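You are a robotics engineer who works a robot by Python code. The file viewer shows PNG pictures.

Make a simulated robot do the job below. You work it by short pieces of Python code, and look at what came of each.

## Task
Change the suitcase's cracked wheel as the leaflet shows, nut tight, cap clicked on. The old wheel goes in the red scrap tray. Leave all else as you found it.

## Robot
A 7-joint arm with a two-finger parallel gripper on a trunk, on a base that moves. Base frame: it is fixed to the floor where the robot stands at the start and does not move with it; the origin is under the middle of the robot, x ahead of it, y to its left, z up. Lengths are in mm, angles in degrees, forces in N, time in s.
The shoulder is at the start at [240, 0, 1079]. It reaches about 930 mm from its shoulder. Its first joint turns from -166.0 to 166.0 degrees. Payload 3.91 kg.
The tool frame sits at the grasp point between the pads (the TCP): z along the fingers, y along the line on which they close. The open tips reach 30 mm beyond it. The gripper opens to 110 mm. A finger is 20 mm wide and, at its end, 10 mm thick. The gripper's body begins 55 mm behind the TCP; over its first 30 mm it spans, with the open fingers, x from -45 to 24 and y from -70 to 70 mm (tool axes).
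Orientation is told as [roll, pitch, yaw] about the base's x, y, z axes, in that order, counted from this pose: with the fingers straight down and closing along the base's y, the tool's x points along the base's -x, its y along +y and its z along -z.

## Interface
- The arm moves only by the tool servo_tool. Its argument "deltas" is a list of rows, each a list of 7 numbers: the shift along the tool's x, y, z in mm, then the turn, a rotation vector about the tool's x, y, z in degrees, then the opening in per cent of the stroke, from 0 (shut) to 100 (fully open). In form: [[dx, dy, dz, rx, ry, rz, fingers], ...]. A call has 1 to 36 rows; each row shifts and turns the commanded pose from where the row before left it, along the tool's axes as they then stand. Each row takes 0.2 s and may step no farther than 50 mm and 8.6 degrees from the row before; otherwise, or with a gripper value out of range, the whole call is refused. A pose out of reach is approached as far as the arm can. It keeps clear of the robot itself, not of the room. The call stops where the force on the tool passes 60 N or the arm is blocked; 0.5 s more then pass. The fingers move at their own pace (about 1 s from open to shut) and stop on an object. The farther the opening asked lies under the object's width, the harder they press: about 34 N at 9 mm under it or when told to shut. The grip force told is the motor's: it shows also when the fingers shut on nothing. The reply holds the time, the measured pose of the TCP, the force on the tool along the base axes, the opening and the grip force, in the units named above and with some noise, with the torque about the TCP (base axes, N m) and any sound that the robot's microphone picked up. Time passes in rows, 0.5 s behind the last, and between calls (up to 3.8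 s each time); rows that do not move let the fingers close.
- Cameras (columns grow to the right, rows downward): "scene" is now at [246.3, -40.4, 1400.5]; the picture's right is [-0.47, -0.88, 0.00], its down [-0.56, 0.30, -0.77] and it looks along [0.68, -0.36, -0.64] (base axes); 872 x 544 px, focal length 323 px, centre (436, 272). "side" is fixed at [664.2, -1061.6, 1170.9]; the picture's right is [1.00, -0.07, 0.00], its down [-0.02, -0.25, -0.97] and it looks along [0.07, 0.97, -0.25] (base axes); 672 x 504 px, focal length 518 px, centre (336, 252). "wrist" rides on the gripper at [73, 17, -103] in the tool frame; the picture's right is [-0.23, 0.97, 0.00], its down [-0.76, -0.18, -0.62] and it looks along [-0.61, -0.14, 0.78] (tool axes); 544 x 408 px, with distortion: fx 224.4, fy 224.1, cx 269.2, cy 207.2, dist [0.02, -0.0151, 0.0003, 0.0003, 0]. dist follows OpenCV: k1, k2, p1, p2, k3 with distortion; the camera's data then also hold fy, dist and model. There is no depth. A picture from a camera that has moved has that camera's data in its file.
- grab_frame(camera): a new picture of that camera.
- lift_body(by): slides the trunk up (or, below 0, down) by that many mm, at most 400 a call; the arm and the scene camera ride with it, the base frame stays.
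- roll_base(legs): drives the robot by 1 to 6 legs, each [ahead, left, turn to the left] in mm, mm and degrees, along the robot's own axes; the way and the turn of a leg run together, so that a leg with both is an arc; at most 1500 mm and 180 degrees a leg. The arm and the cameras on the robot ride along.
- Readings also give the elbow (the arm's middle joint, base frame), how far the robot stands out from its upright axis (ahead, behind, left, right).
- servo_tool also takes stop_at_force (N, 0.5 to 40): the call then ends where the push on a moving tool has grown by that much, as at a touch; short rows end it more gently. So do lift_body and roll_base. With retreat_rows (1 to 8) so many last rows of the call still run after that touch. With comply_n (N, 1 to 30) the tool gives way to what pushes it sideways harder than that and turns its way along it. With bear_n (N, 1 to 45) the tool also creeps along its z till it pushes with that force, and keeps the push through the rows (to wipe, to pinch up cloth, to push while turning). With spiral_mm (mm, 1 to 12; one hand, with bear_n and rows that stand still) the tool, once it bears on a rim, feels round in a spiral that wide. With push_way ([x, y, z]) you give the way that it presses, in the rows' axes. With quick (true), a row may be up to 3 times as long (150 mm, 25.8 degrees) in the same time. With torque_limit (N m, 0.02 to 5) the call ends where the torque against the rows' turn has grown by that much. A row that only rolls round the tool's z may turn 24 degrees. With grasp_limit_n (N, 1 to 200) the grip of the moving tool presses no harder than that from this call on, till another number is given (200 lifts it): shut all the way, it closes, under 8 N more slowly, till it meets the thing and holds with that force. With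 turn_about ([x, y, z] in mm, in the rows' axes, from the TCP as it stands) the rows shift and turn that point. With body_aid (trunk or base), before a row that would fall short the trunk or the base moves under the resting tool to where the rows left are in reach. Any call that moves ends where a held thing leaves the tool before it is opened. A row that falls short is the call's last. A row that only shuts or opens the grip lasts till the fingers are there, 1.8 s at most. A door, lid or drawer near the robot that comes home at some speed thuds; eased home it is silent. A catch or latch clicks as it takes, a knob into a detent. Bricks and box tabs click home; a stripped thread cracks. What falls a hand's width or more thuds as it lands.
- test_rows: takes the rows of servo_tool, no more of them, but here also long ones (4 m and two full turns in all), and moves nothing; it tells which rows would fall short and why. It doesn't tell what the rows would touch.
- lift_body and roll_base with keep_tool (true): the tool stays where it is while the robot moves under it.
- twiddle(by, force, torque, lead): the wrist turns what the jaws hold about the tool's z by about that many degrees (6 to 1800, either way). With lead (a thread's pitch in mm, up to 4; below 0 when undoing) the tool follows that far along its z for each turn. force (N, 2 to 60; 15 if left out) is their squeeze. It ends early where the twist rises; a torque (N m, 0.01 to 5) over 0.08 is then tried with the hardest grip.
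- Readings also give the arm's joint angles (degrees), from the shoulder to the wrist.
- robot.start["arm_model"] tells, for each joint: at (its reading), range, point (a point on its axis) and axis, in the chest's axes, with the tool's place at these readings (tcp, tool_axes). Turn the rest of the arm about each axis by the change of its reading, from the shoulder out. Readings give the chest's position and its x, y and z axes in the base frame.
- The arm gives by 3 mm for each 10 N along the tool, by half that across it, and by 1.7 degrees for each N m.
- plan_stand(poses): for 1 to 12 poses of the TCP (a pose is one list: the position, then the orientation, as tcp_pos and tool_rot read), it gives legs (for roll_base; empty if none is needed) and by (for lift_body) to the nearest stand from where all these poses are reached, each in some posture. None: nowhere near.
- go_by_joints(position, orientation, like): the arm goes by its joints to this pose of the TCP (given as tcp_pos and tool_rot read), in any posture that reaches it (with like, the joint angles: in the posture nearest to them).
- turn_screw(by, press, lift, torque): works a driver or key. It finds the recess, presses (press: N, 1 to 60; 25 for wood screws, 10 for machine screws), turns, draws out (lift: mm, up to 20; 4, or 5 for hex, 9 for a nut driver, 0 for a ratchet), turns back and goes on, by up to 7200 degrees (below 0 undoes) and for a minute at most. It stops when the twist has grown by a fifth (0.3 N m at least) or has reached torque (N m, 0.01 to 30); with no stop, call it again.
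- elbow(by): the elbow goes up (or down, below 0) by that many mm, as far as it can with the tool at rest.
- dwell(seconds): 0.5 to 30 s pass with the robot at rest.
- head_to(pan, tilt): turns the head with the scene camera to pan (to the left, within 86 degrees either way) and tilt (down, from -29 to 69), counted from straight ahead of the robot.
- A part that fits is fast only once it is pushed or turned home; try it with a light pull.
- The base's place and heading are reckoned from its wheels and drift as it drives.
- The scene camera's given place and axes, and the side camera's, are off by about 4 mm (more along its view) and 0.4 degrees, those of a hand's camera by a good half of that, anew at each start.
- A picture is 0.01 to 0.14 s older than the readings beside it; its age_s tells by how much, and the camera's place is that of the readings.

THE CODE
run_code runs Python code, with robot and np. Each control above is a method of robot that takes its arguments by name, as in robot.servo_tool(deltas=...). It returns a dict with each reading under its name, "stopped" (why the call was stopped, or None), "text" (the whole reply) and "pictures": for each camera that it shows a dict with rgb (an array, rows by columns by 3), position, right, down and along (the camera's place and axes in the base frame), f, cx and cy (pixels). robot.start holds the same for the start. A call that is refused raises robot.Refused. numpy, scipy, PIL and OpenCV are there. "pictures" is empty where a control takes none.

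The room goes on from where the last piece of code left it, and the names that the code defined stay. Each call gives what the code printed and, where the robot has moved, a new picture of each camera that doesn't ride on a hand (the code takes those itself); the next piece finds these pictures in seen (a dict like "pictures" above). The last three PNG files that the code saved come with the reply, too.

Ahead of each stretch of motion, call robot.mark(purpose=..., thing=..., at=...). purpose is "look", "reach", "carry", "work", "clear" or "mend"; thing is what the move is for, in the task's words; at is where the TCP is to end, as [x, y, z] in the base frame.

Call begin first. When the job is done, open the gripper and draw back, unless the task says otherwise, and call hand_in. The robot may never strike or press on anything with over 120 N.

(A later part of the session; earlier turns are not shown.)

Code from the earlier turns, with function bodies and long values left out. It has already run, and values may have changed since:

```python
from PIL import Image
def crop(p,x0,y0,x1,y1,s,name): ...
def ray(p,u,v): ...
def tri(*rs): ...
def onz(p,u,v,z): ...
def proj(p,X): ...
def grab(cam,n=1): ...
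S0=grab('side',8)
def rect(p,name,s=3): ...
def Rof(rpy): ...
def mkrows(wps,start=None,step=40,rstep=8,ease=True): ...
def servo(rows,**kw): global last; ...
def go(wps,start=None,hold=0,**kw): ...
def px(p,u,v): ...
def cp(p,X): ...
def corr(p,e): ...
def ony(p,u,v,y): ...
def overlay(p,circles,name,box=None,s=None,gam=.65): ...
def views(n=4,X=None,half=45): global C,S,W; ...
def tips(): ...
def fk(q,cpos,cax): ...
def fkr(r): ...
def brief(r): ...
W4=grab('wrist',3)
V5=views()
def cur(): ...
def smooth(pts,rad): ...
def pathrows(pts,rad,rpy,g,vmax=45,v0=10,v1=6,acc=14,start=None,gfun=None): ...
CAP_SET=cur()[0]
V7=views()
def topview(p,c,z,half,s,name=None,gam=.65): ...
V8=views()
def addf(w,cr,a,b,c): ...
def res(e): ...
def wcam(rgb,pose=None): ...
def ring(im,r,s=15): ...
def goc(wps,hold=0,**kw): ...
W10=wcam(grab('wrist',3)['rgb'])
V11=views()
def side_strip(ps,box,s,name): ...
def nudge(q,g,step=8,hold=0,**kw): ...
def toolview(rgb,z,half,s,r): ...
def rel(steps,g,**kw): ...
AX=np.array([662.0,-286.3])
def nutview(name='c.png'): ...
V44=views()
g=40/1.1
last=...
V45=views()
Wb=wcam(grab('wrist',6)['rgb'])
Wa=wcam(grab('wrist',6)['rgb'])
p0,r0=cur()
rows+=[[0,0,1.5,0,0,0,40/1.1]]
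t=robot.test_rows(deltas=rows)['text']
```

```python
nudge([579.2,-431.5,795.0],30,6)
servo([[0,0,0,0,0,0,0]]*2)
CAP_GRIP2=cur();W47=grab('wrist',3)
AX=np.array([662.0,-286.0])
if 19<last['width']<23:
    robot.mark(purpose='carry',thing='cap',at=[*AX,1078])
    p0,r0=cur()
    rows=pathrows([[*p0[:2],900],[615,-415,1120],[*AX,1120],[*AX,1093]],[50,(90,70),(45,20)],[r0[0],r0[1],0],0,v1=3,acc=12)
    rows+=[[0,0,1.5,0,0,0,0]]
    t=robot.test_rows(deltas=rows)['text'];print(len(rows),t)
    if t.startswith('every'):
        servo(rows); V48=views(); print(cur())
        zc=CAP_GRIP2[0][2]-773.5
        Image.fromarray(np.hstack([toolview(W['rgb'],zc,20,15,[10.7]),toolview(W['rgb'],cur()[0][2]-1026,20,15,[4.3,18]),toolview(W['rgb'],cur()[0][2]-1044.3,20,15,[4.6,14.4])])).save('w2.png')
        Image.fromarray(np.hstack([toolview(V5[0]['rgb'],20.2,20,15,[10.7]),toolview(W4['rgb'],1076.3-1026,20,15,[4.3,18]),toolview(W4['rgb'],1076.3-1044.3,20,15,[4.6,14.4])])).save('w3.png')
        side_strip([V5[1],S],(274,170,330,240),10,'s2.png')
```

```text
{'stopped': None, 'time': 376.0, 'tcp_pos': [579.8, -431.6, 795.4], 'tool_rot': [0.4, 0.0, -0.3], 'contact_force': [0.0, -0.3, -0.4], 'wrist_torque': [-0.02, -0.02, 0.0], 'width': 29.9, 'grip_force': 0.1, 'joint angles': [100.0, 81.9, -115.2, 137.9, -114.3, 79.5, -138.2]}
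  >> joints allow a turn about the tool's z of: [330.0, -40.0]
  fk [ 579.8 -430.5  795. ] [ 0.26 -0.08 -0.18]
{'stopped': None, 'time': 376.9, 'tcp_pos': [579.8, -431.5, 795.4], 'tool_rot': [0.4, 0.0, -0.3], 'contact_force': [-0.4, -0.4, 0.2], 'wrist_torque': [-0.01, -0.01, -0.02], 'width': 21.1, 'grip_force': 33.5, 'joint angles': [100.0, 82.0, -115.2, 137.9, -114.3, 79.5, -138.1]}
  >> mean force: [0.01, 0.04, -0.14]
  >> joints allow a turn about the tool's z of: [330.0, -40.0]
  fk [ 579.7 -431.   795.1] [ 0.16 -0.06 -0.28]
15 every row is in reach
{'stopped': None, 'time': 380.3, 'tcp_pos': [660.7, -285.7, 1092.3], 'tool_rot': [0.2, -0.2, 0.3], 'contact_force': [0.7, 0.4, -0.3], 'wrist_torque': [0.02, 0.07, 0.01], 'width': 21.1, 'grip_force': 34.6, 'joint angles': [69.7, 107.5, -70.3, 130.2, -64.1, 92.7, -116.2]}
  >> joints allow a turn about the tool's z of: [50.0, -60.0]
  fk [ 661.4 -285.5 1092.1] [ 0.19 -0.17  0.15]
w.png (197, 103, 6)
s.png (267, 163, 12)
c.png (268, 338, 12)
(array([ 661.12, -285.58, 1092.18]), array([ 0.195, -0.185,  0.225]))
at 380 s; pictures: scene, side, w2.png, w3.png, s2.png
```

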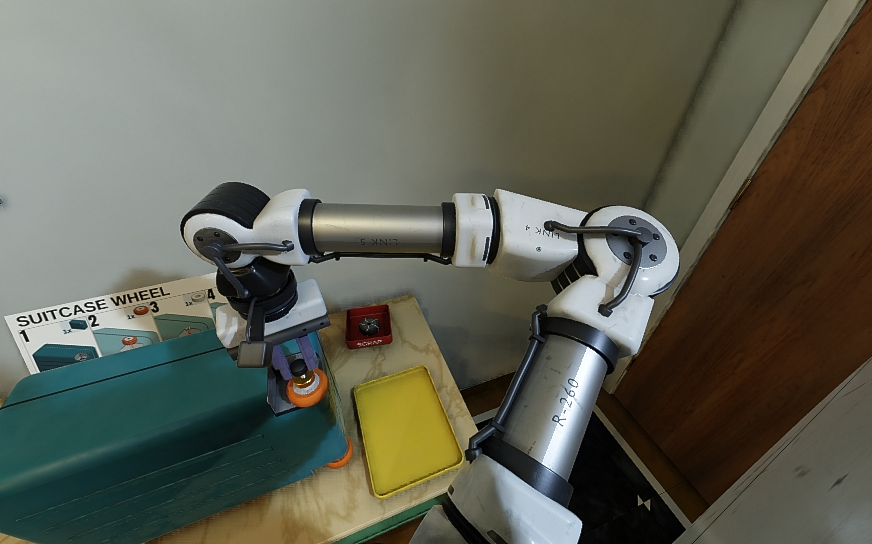

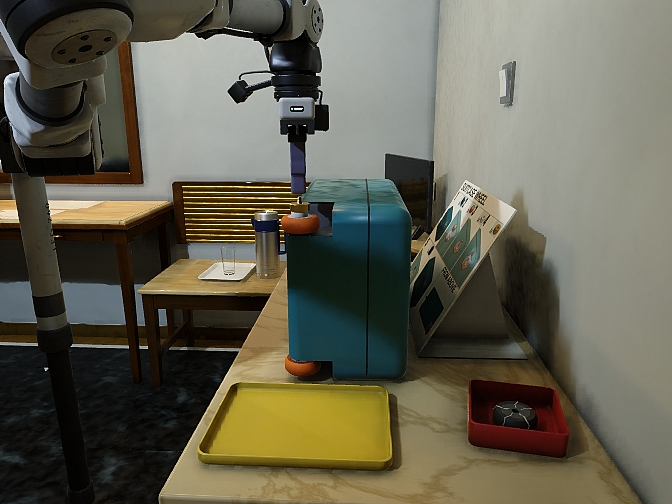

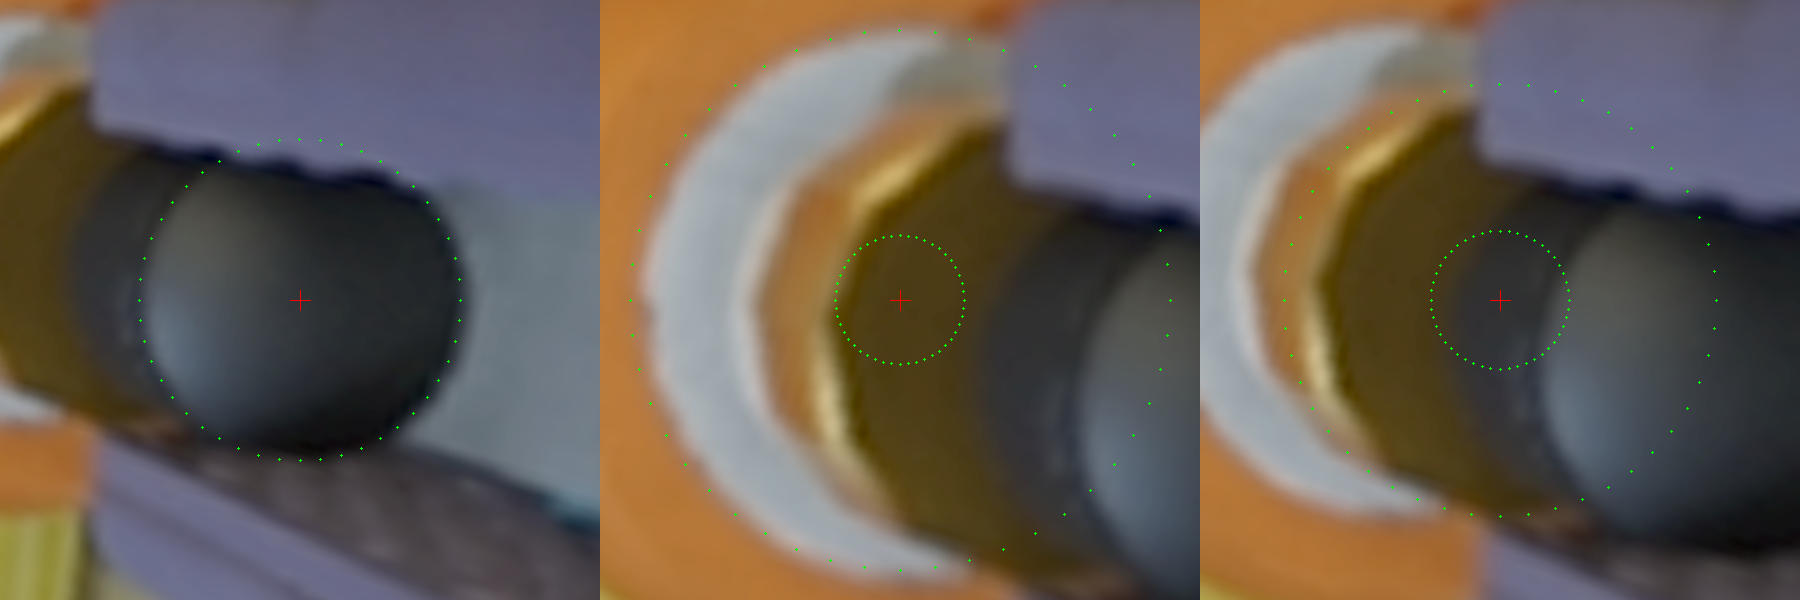

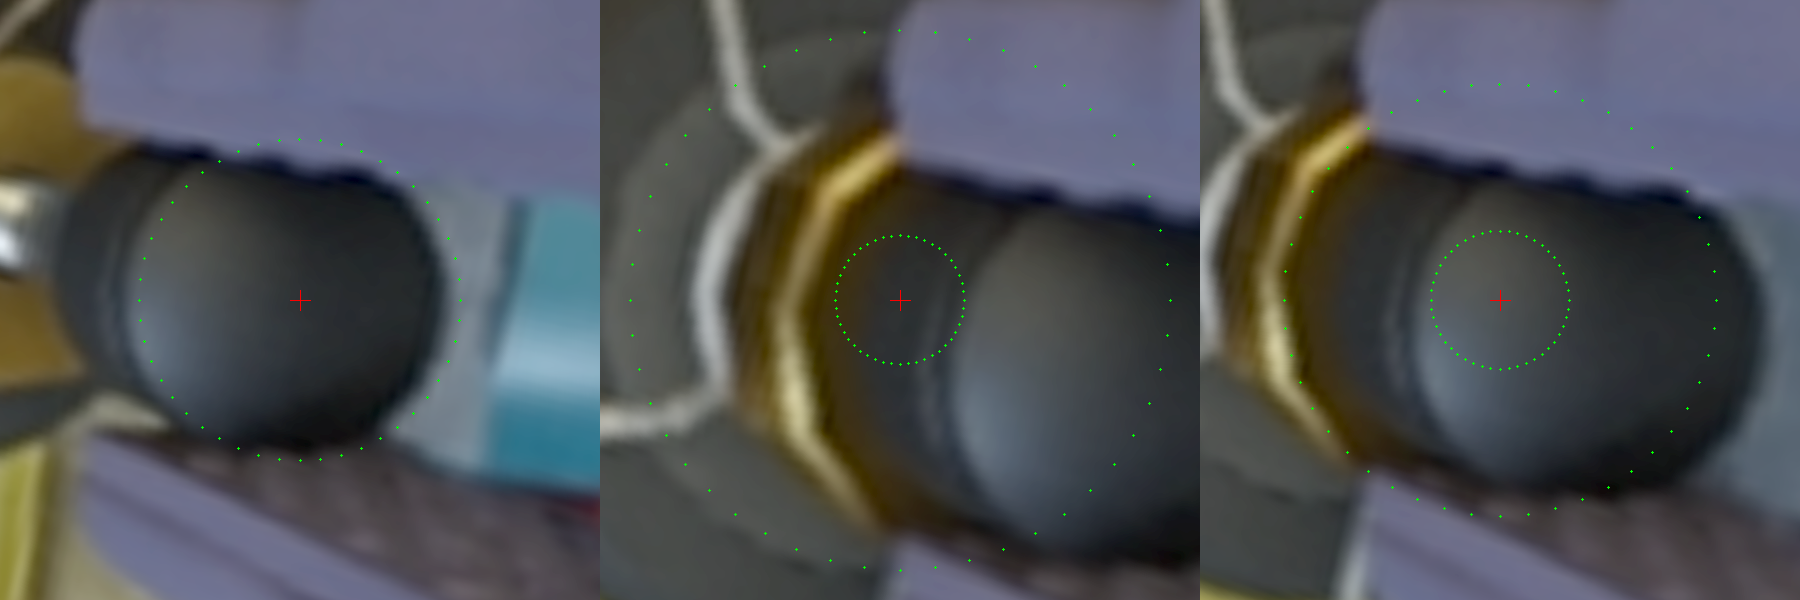

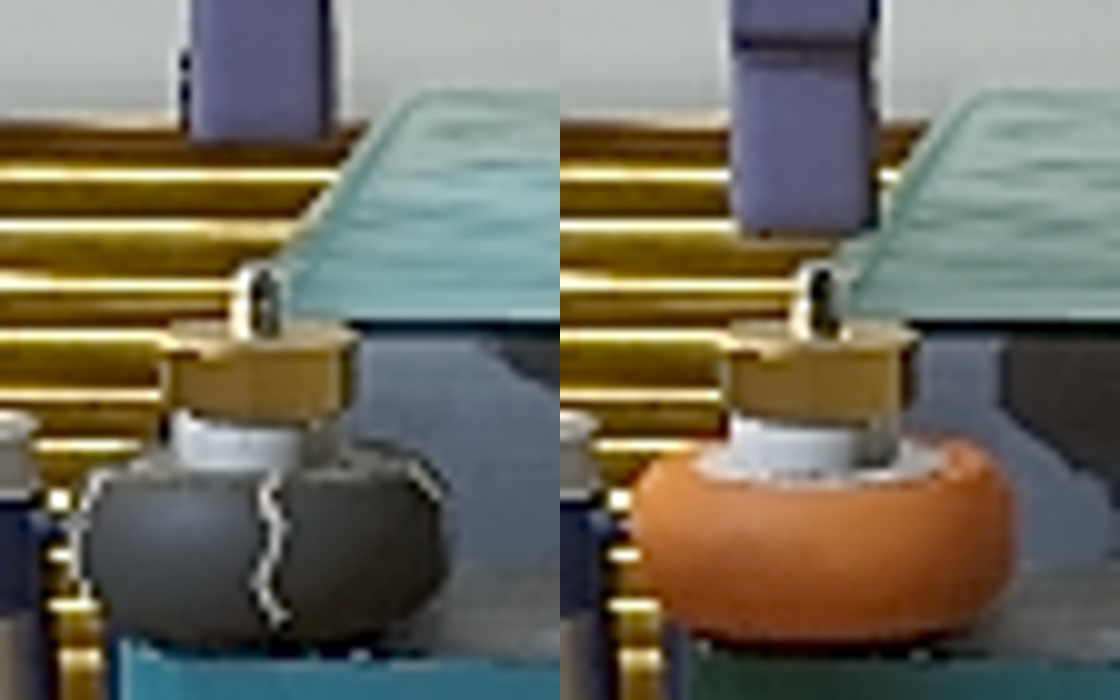

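```python
rel([[0.9,-0.4,-1.5],[0,0,-2]]+[[0,0,-2]]*8,0,stop_at_force=4)
V49=views()
Image.fromarray(np.hstack([toolview(W['rgb'],zc,20,15,[10.7]),toolview(W['rgb'],cur()[0][2]-1026,20,15,[4.3,18]),toolview(W['rgb'],cur()[0][2]-1044.3,20,15,[4.6,14.4])])).save('w2.png')
```

```text
{'stopped': "stopped in row 9: the force on the tool changed by as much as was asked; the commanded pose now lies on the row's line, as far along as the tool got", 'time': 382.6, 'tcp_pos': [661.9, -285.2, 1079.2], 'tool_rot': [0.2, -0.2, 0.3], 'contact_force': [1.1, -0.3, 0.6], 'wrist_torque': [-0.04, 0.0, -0.01], 'width': 21.1, 'grip_force': 34.1, 'joint angles': [69.4, 106.6, -72.1, 131.0, -65.9, 91.7, -115.9]}
  >> joints allow a turn about the tool's z of: [60.0, -60.0]
  >> stopped in row 9: the force on the tool changed by as much as was asked; the commanded pose now lies on the row's line, as far along as the tool got
  fk [ 662.5 -284.9 1078.6] [ 0.24 -0.17  0.26]
w.png (198, 102, 6)
s.png (269, 173, 13)
c.png (271, 344, 12)
at 383 s; pictures: scene, side, s.png, c.png, w2.png
```

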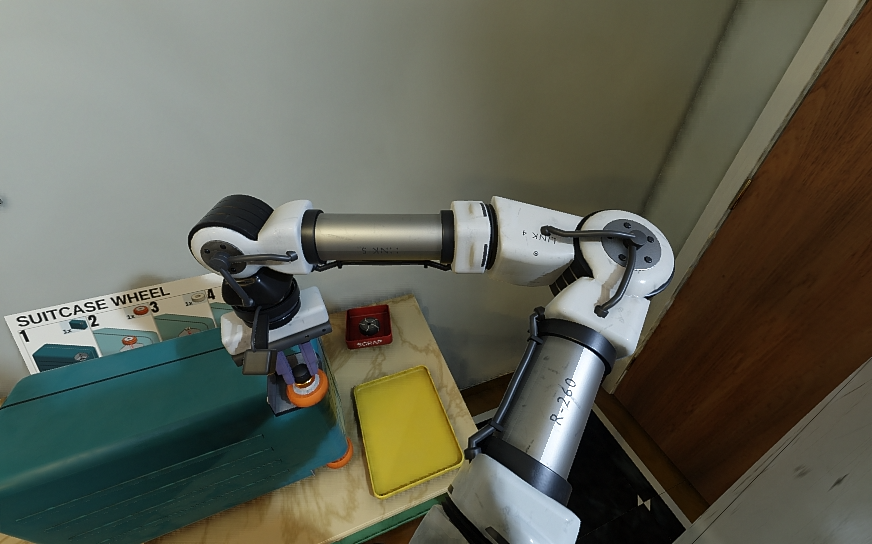

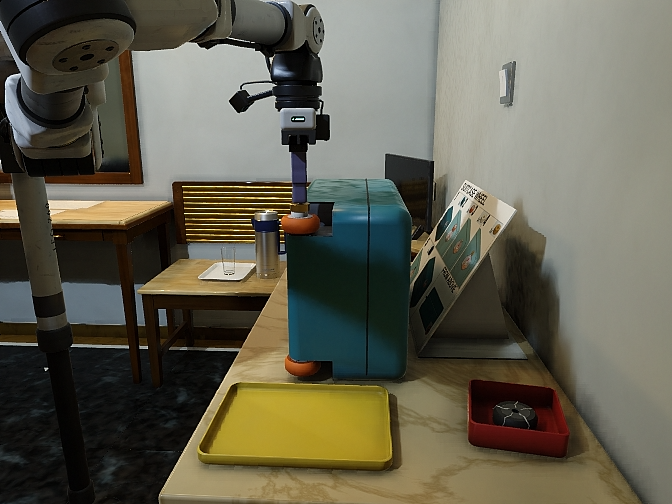

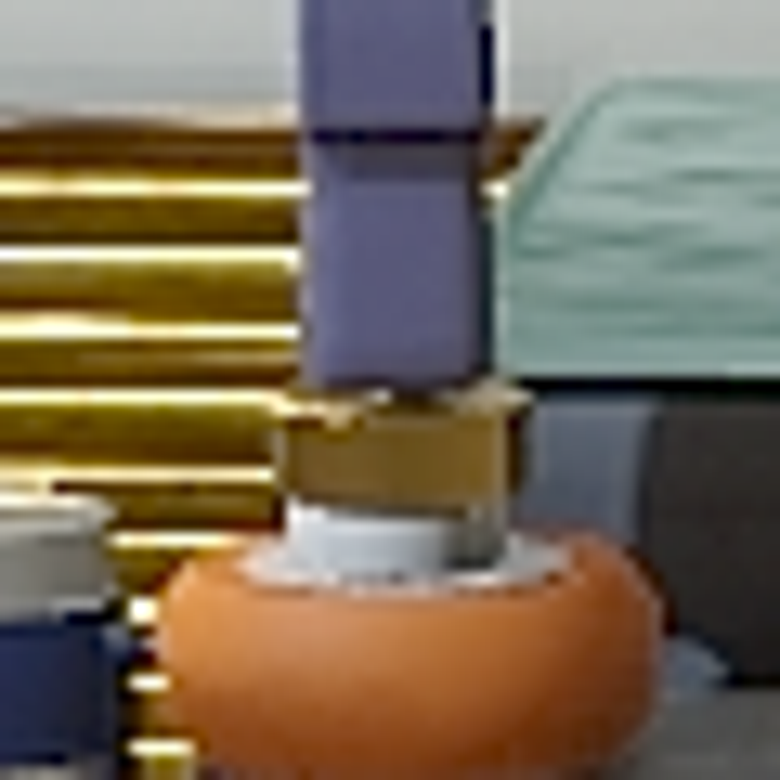

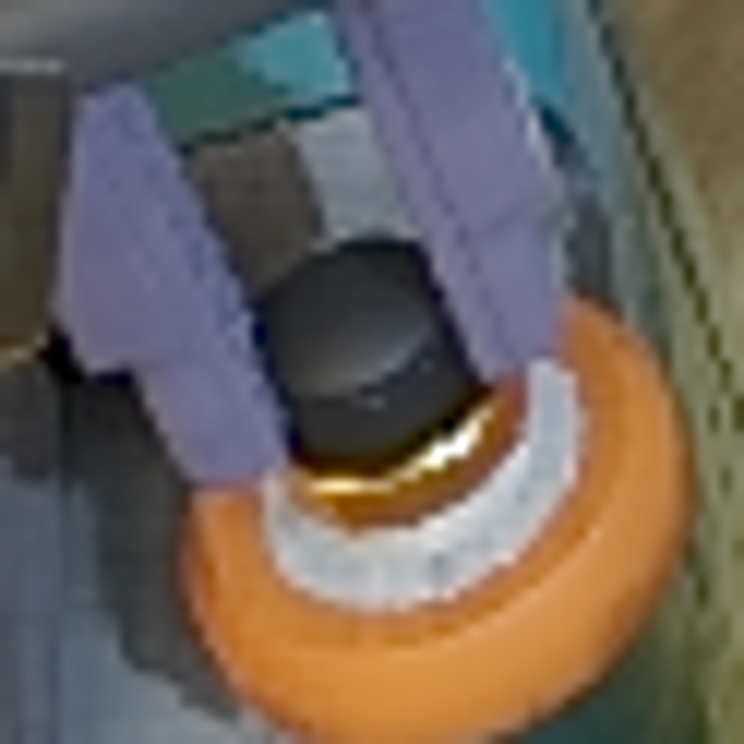

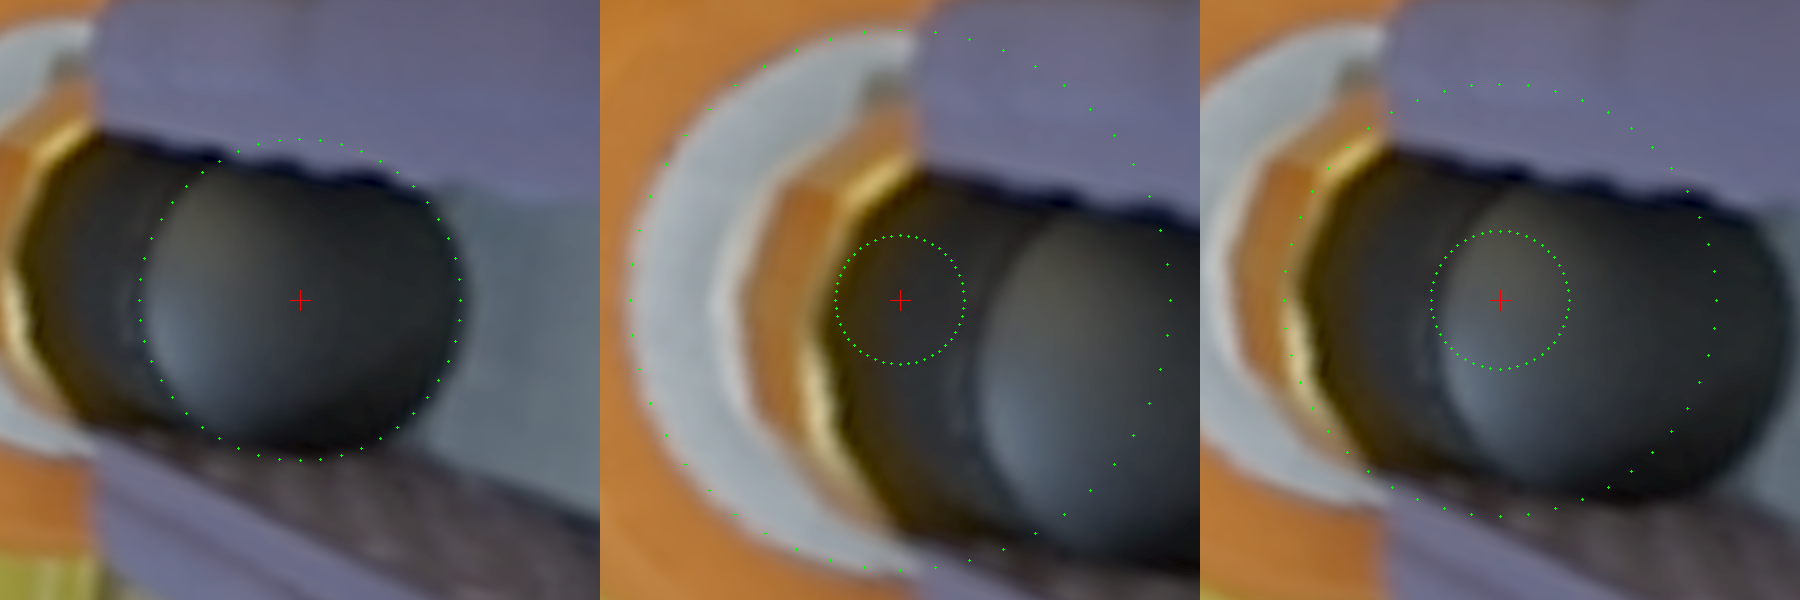

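```python
robot.mark(purpose='work',thing='cap',at=[*AX,1077.5])
servo([[0,0,1.0,0,0,0,0]]*9,stop_at_force=20)
V50=views()
Image.fromarray(np.hstack([toolview(W['rgb'],zc,20,15,[10.7]),toolview(W['rgb'],cur()[0][2]-1026,20,15,[4.3,18]),toolview(W['rgb'],cur()[0][2]-1044.3,20,15,[4.6,14.4])])).save('w2.png')
```

```text
{'stopped': "stopped in row 9: the force on the tool changed by as much as was asked; the commanded pose now lies on the row's line, as far along as the tool got", 'time': 385.2, 'tcp_pos': [662.8, -284.7, 1076.6], 'tool_rot': [0.1, -0.2, 0.3], 'contact_force': [-1.8, -3.3, 2.8], 'wrist_torque': [0.01, 0.0, 0.01], 'width': 21.1, 'grip_force': 33.5, 'joint angles': [69.3, 106.5, -72.3, 131.0, -66.2, 91.8, -115.9]}
  >> joints allow a turn about the tool's z of: [60.0, -60.0]
  >> heard: snap
  >> stopped in row 9: the force on the tool changed by as much as was asked; the commanded pose now lies on the row's line, as far along as the tool got
  fk [ 662.9 -285.5 1077.5] [ 0.06 -0.2   0.3 ]
w.png (201, 101, 6)
s.png (269, 175, 13)
c.png (271, 344, 12)
at 385 s; pictures: scene, side, s.png, c.png, w2.png
```

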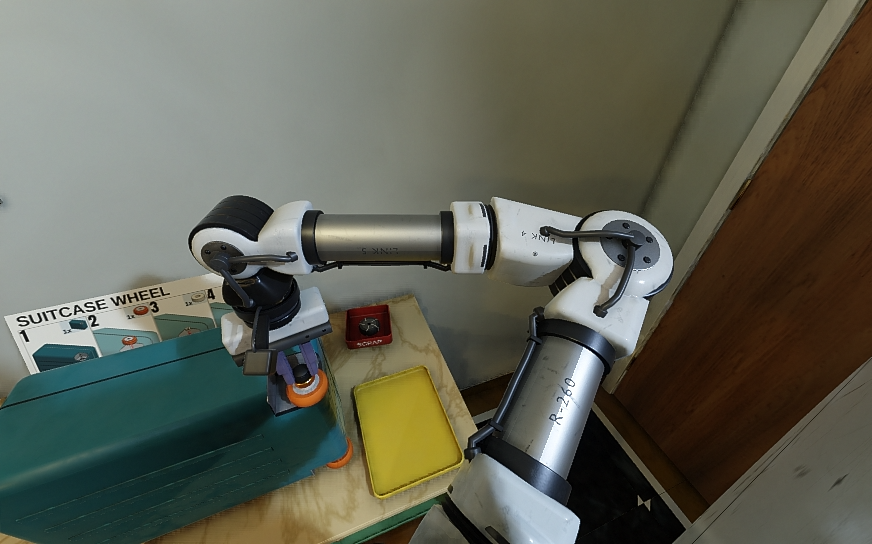

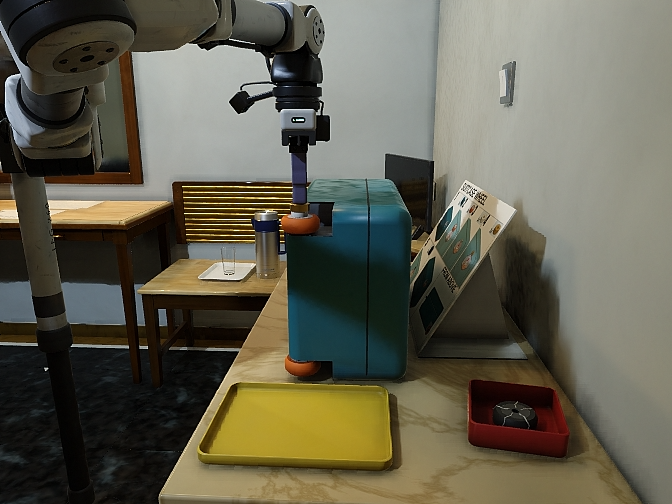

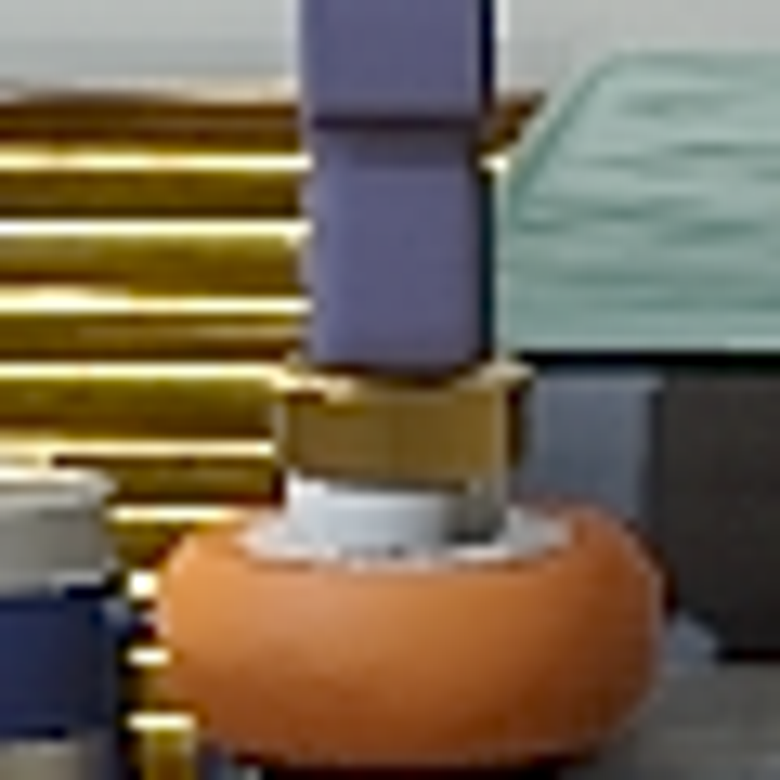

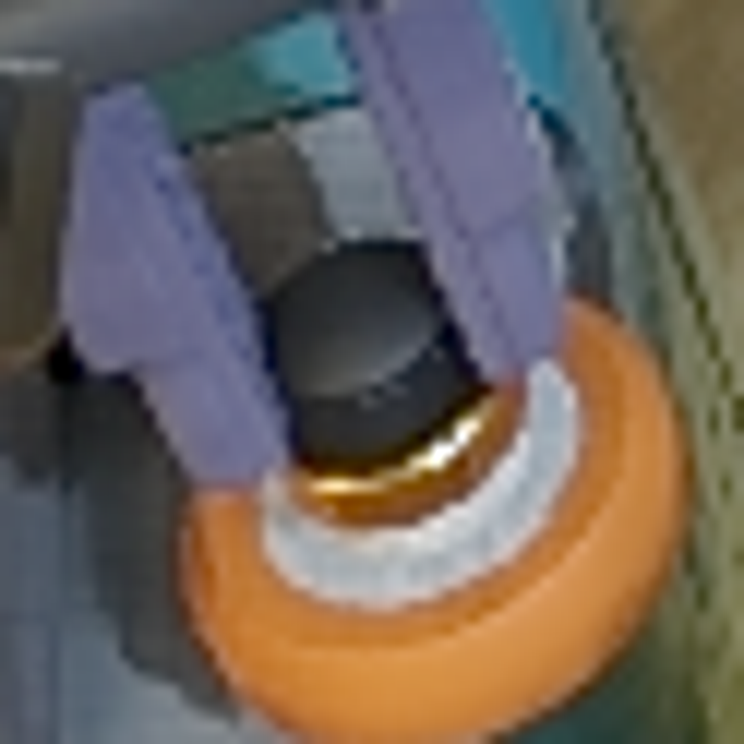

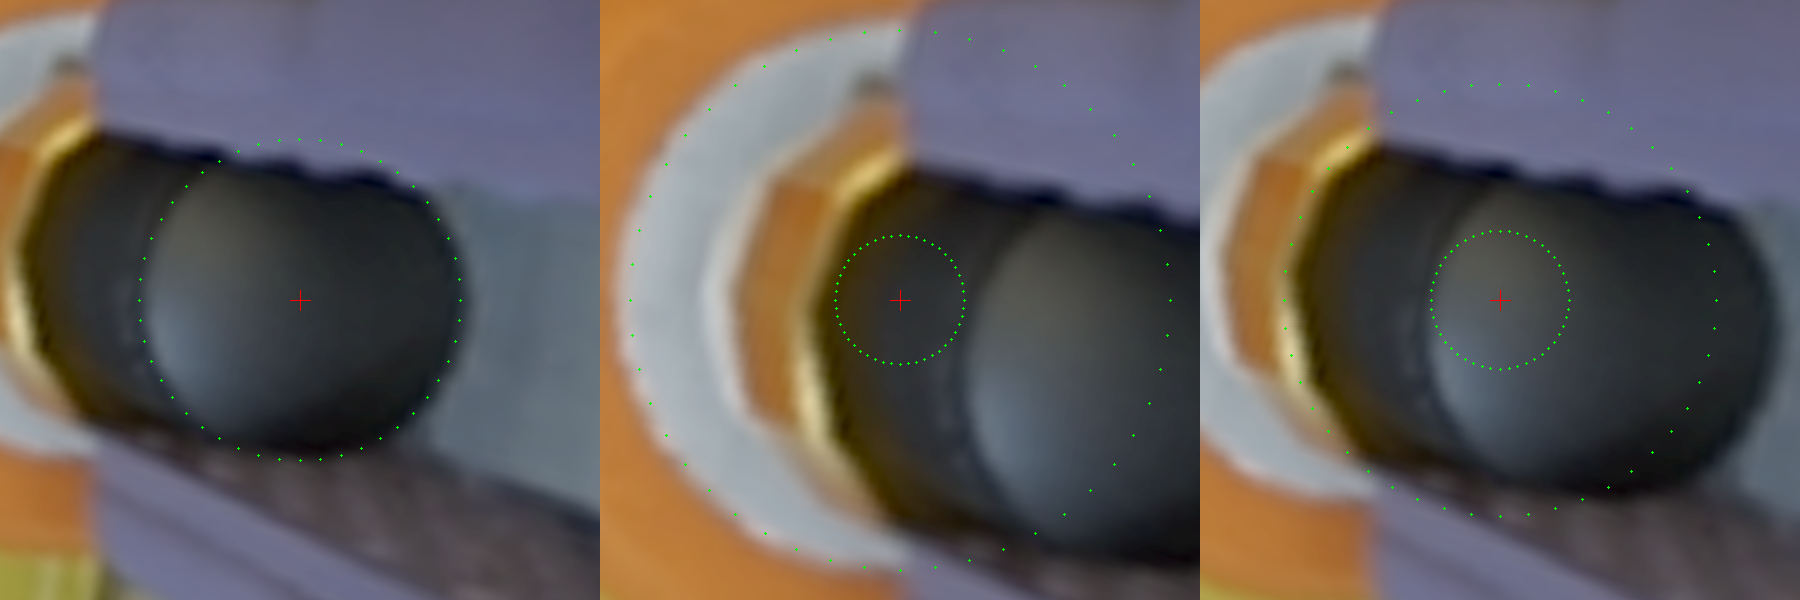

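```python
rel([[-0.2,-0.4,0.9],[0,0,0.8],[0,0,0],[0,0,0],[0,0,0]],0)
```

```text
{'stopped': None, 'time': 386.2, 'tcp_pos': [662.7, -284.7, 1076.6], 'tool_rot': [0.1, -0.3, 0.3], 'contact_force': [2.8, -2.8, -3.0], 'wrist_torque': [0.01, -0.1, -0.01], 'width': 21.1, 'grip_force': 33.4, 'joint angles': [69.5, 106.5, -72.1, 131.2, -66.2, 91.7, -115.9]}
  >> mean force: [2.24, -1.4, -2.88]
  >> joints allow a turn about the tool's z of: [60.0, -60.0]
  fk [ 662.6 -285.6 1077.8] [ 0.13 -0.36  0.34]
at 386 s; pictures: scene, side
```

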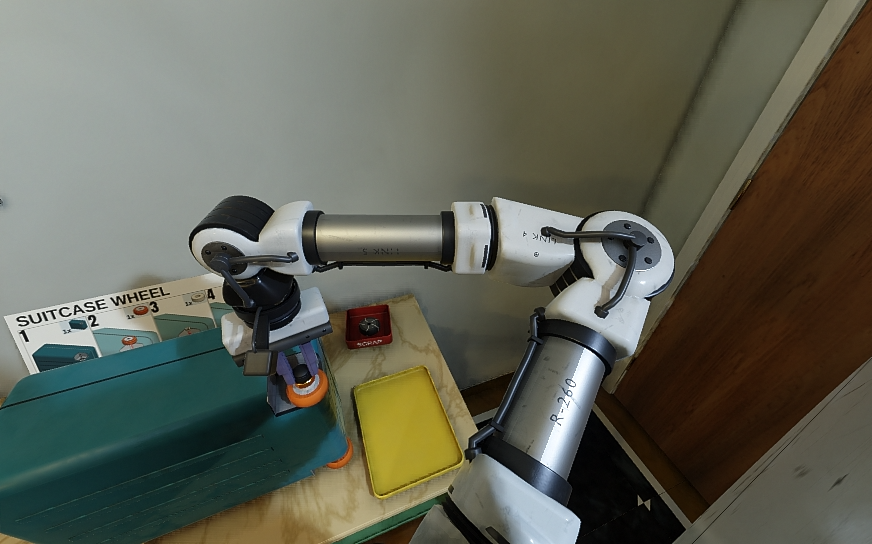

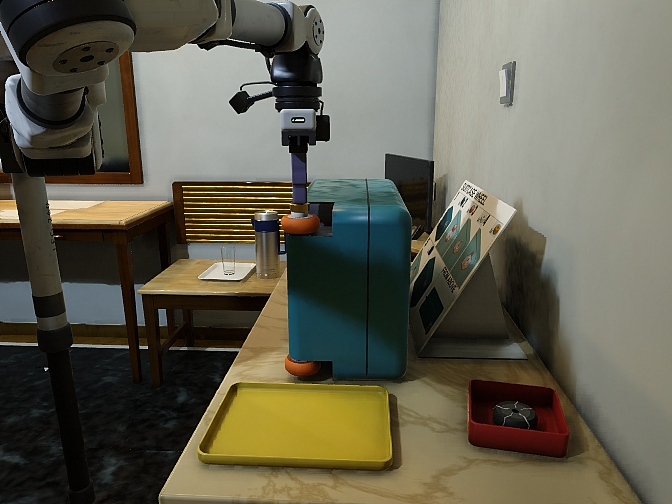

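```python
robot.mark(purpose='clear',thing='cap',at=[600,-286,1200])
servo([[0,0,0.6,0,0,0,60/1.1]])
if last['width']>30:
    p0,r0=cur()
    rows=pathrows([[*p0[:2],1150],[600,-286,1200]],[40],[0,0,0],110,v0=8)
    t=robot.test_rows(deltas=rows)['text'];print(len(rows),t)
    if t.startswith('every'): servo([r[:6]+[100.] for r in rows])
SF=grab('side',8);CF=grab('scene',4)
side_strip([S0,SF],(274,180,330,245),12,'s.png')
d=np.abs(SF['rgb'].astype(int)-S0['rgb']).clip(0,127).astype(np.uint8)*2
crop(d,150,150,672,504,2,'d.png')
crop(CF,240,290,480,510,4,'c.png')
```

```text
{'stopped': None, 'time': 387.0, 'tcp_pos': [660.8, -285.0, 1078.0], 'tool_rot': [0.1, -0.3, 0.3], 'contact_force': [-0.7, 0.4, 0.5], 'wrist_torque': [0.01, 0.01, -0.01], 'width': 60.0, 'grip_force': 0.1, 'joint angles': [69.5, 106.5, -72.1, 131.3, -66.2, 91.7, -115.8]}
  >> joints allow a turn about the tool's z of: [60.0, -60.0]
  fk [ 661.9 -285.3 1077.7] [ 0.09 -0.36  0.33]
7 every row is in reach
{'stopped': None, 'time': 388.9, 'tcp_pos': [599.0, -286.4, 1200.5], 'tool_rot': [0.0, 0.3, -0.2], 'contact_force': [0.5, 0.9, 0.7], 'wrist_torque': [0.0, 0.02, -0.02], 'width': 110.3, 'grip_force': 0.1, 'joint angles': [74.9, 112.9, -51.0, 128.0, -46.9, 102.6, -113.7]}
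  >> joints allow a turn about the tool's z of: [10.0, -70.0]
  fk [ 600.1 -286.3 1200.5] [ 0.05  0.27 -0.29]
at 389 s; pictures: scene, side, s.png, d.png, c.png
```

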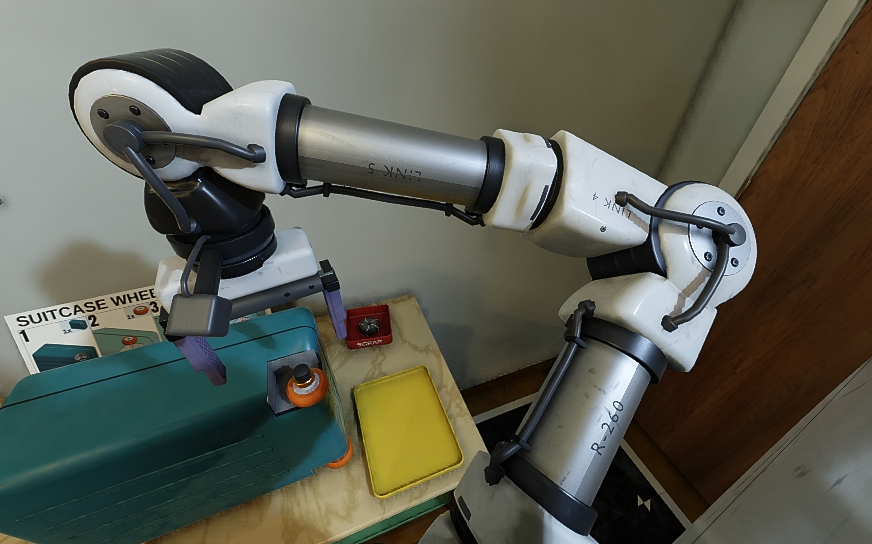

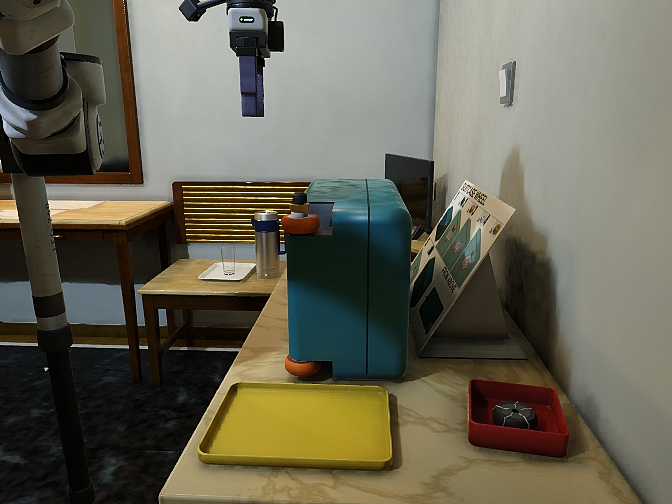

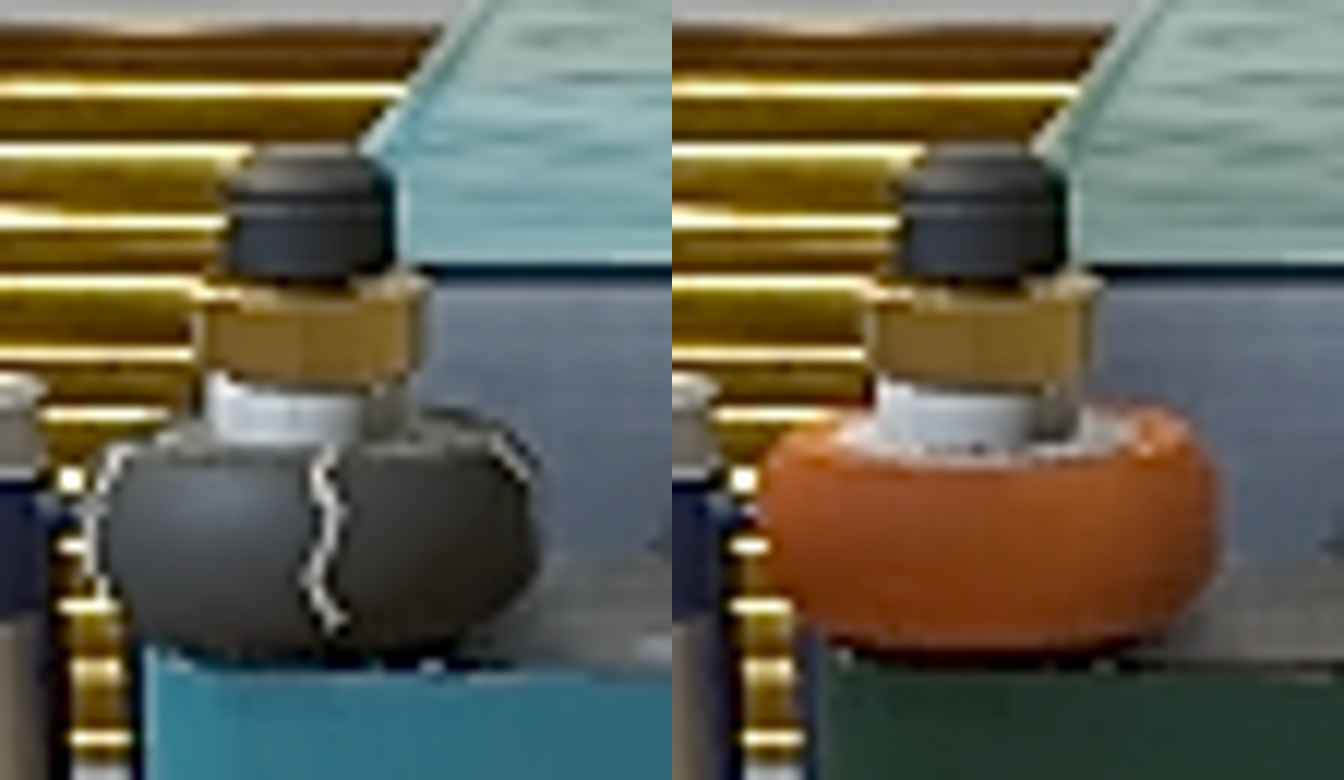

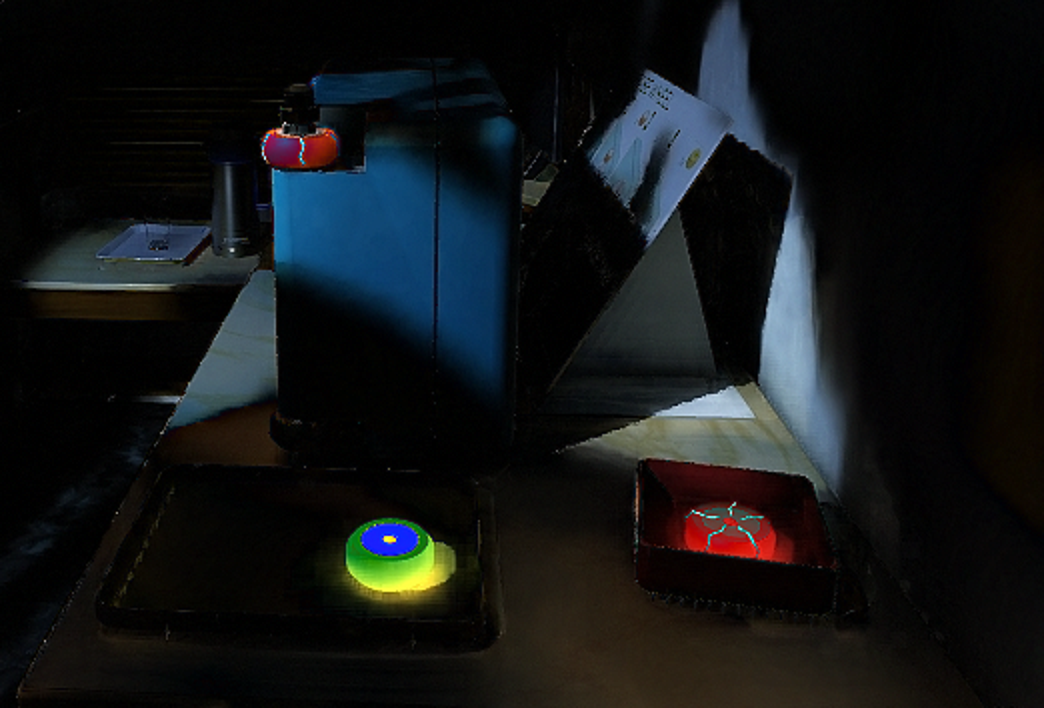

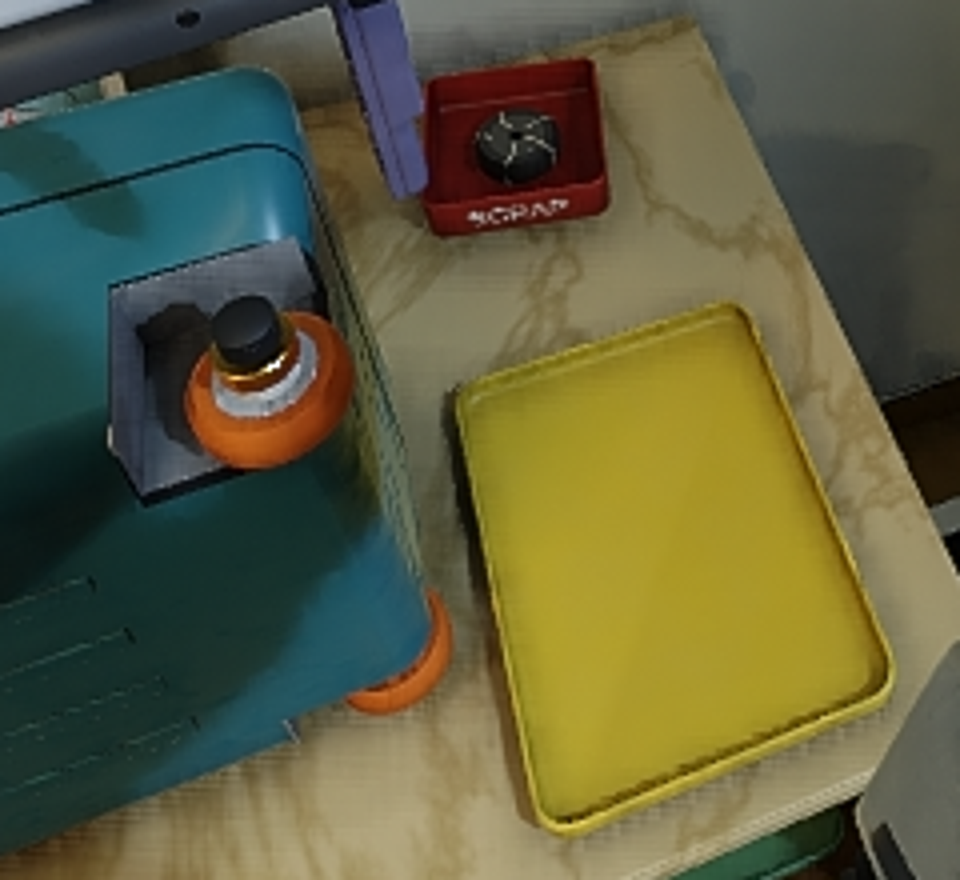

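Request:
hand_in()

```text
Handed in.
```

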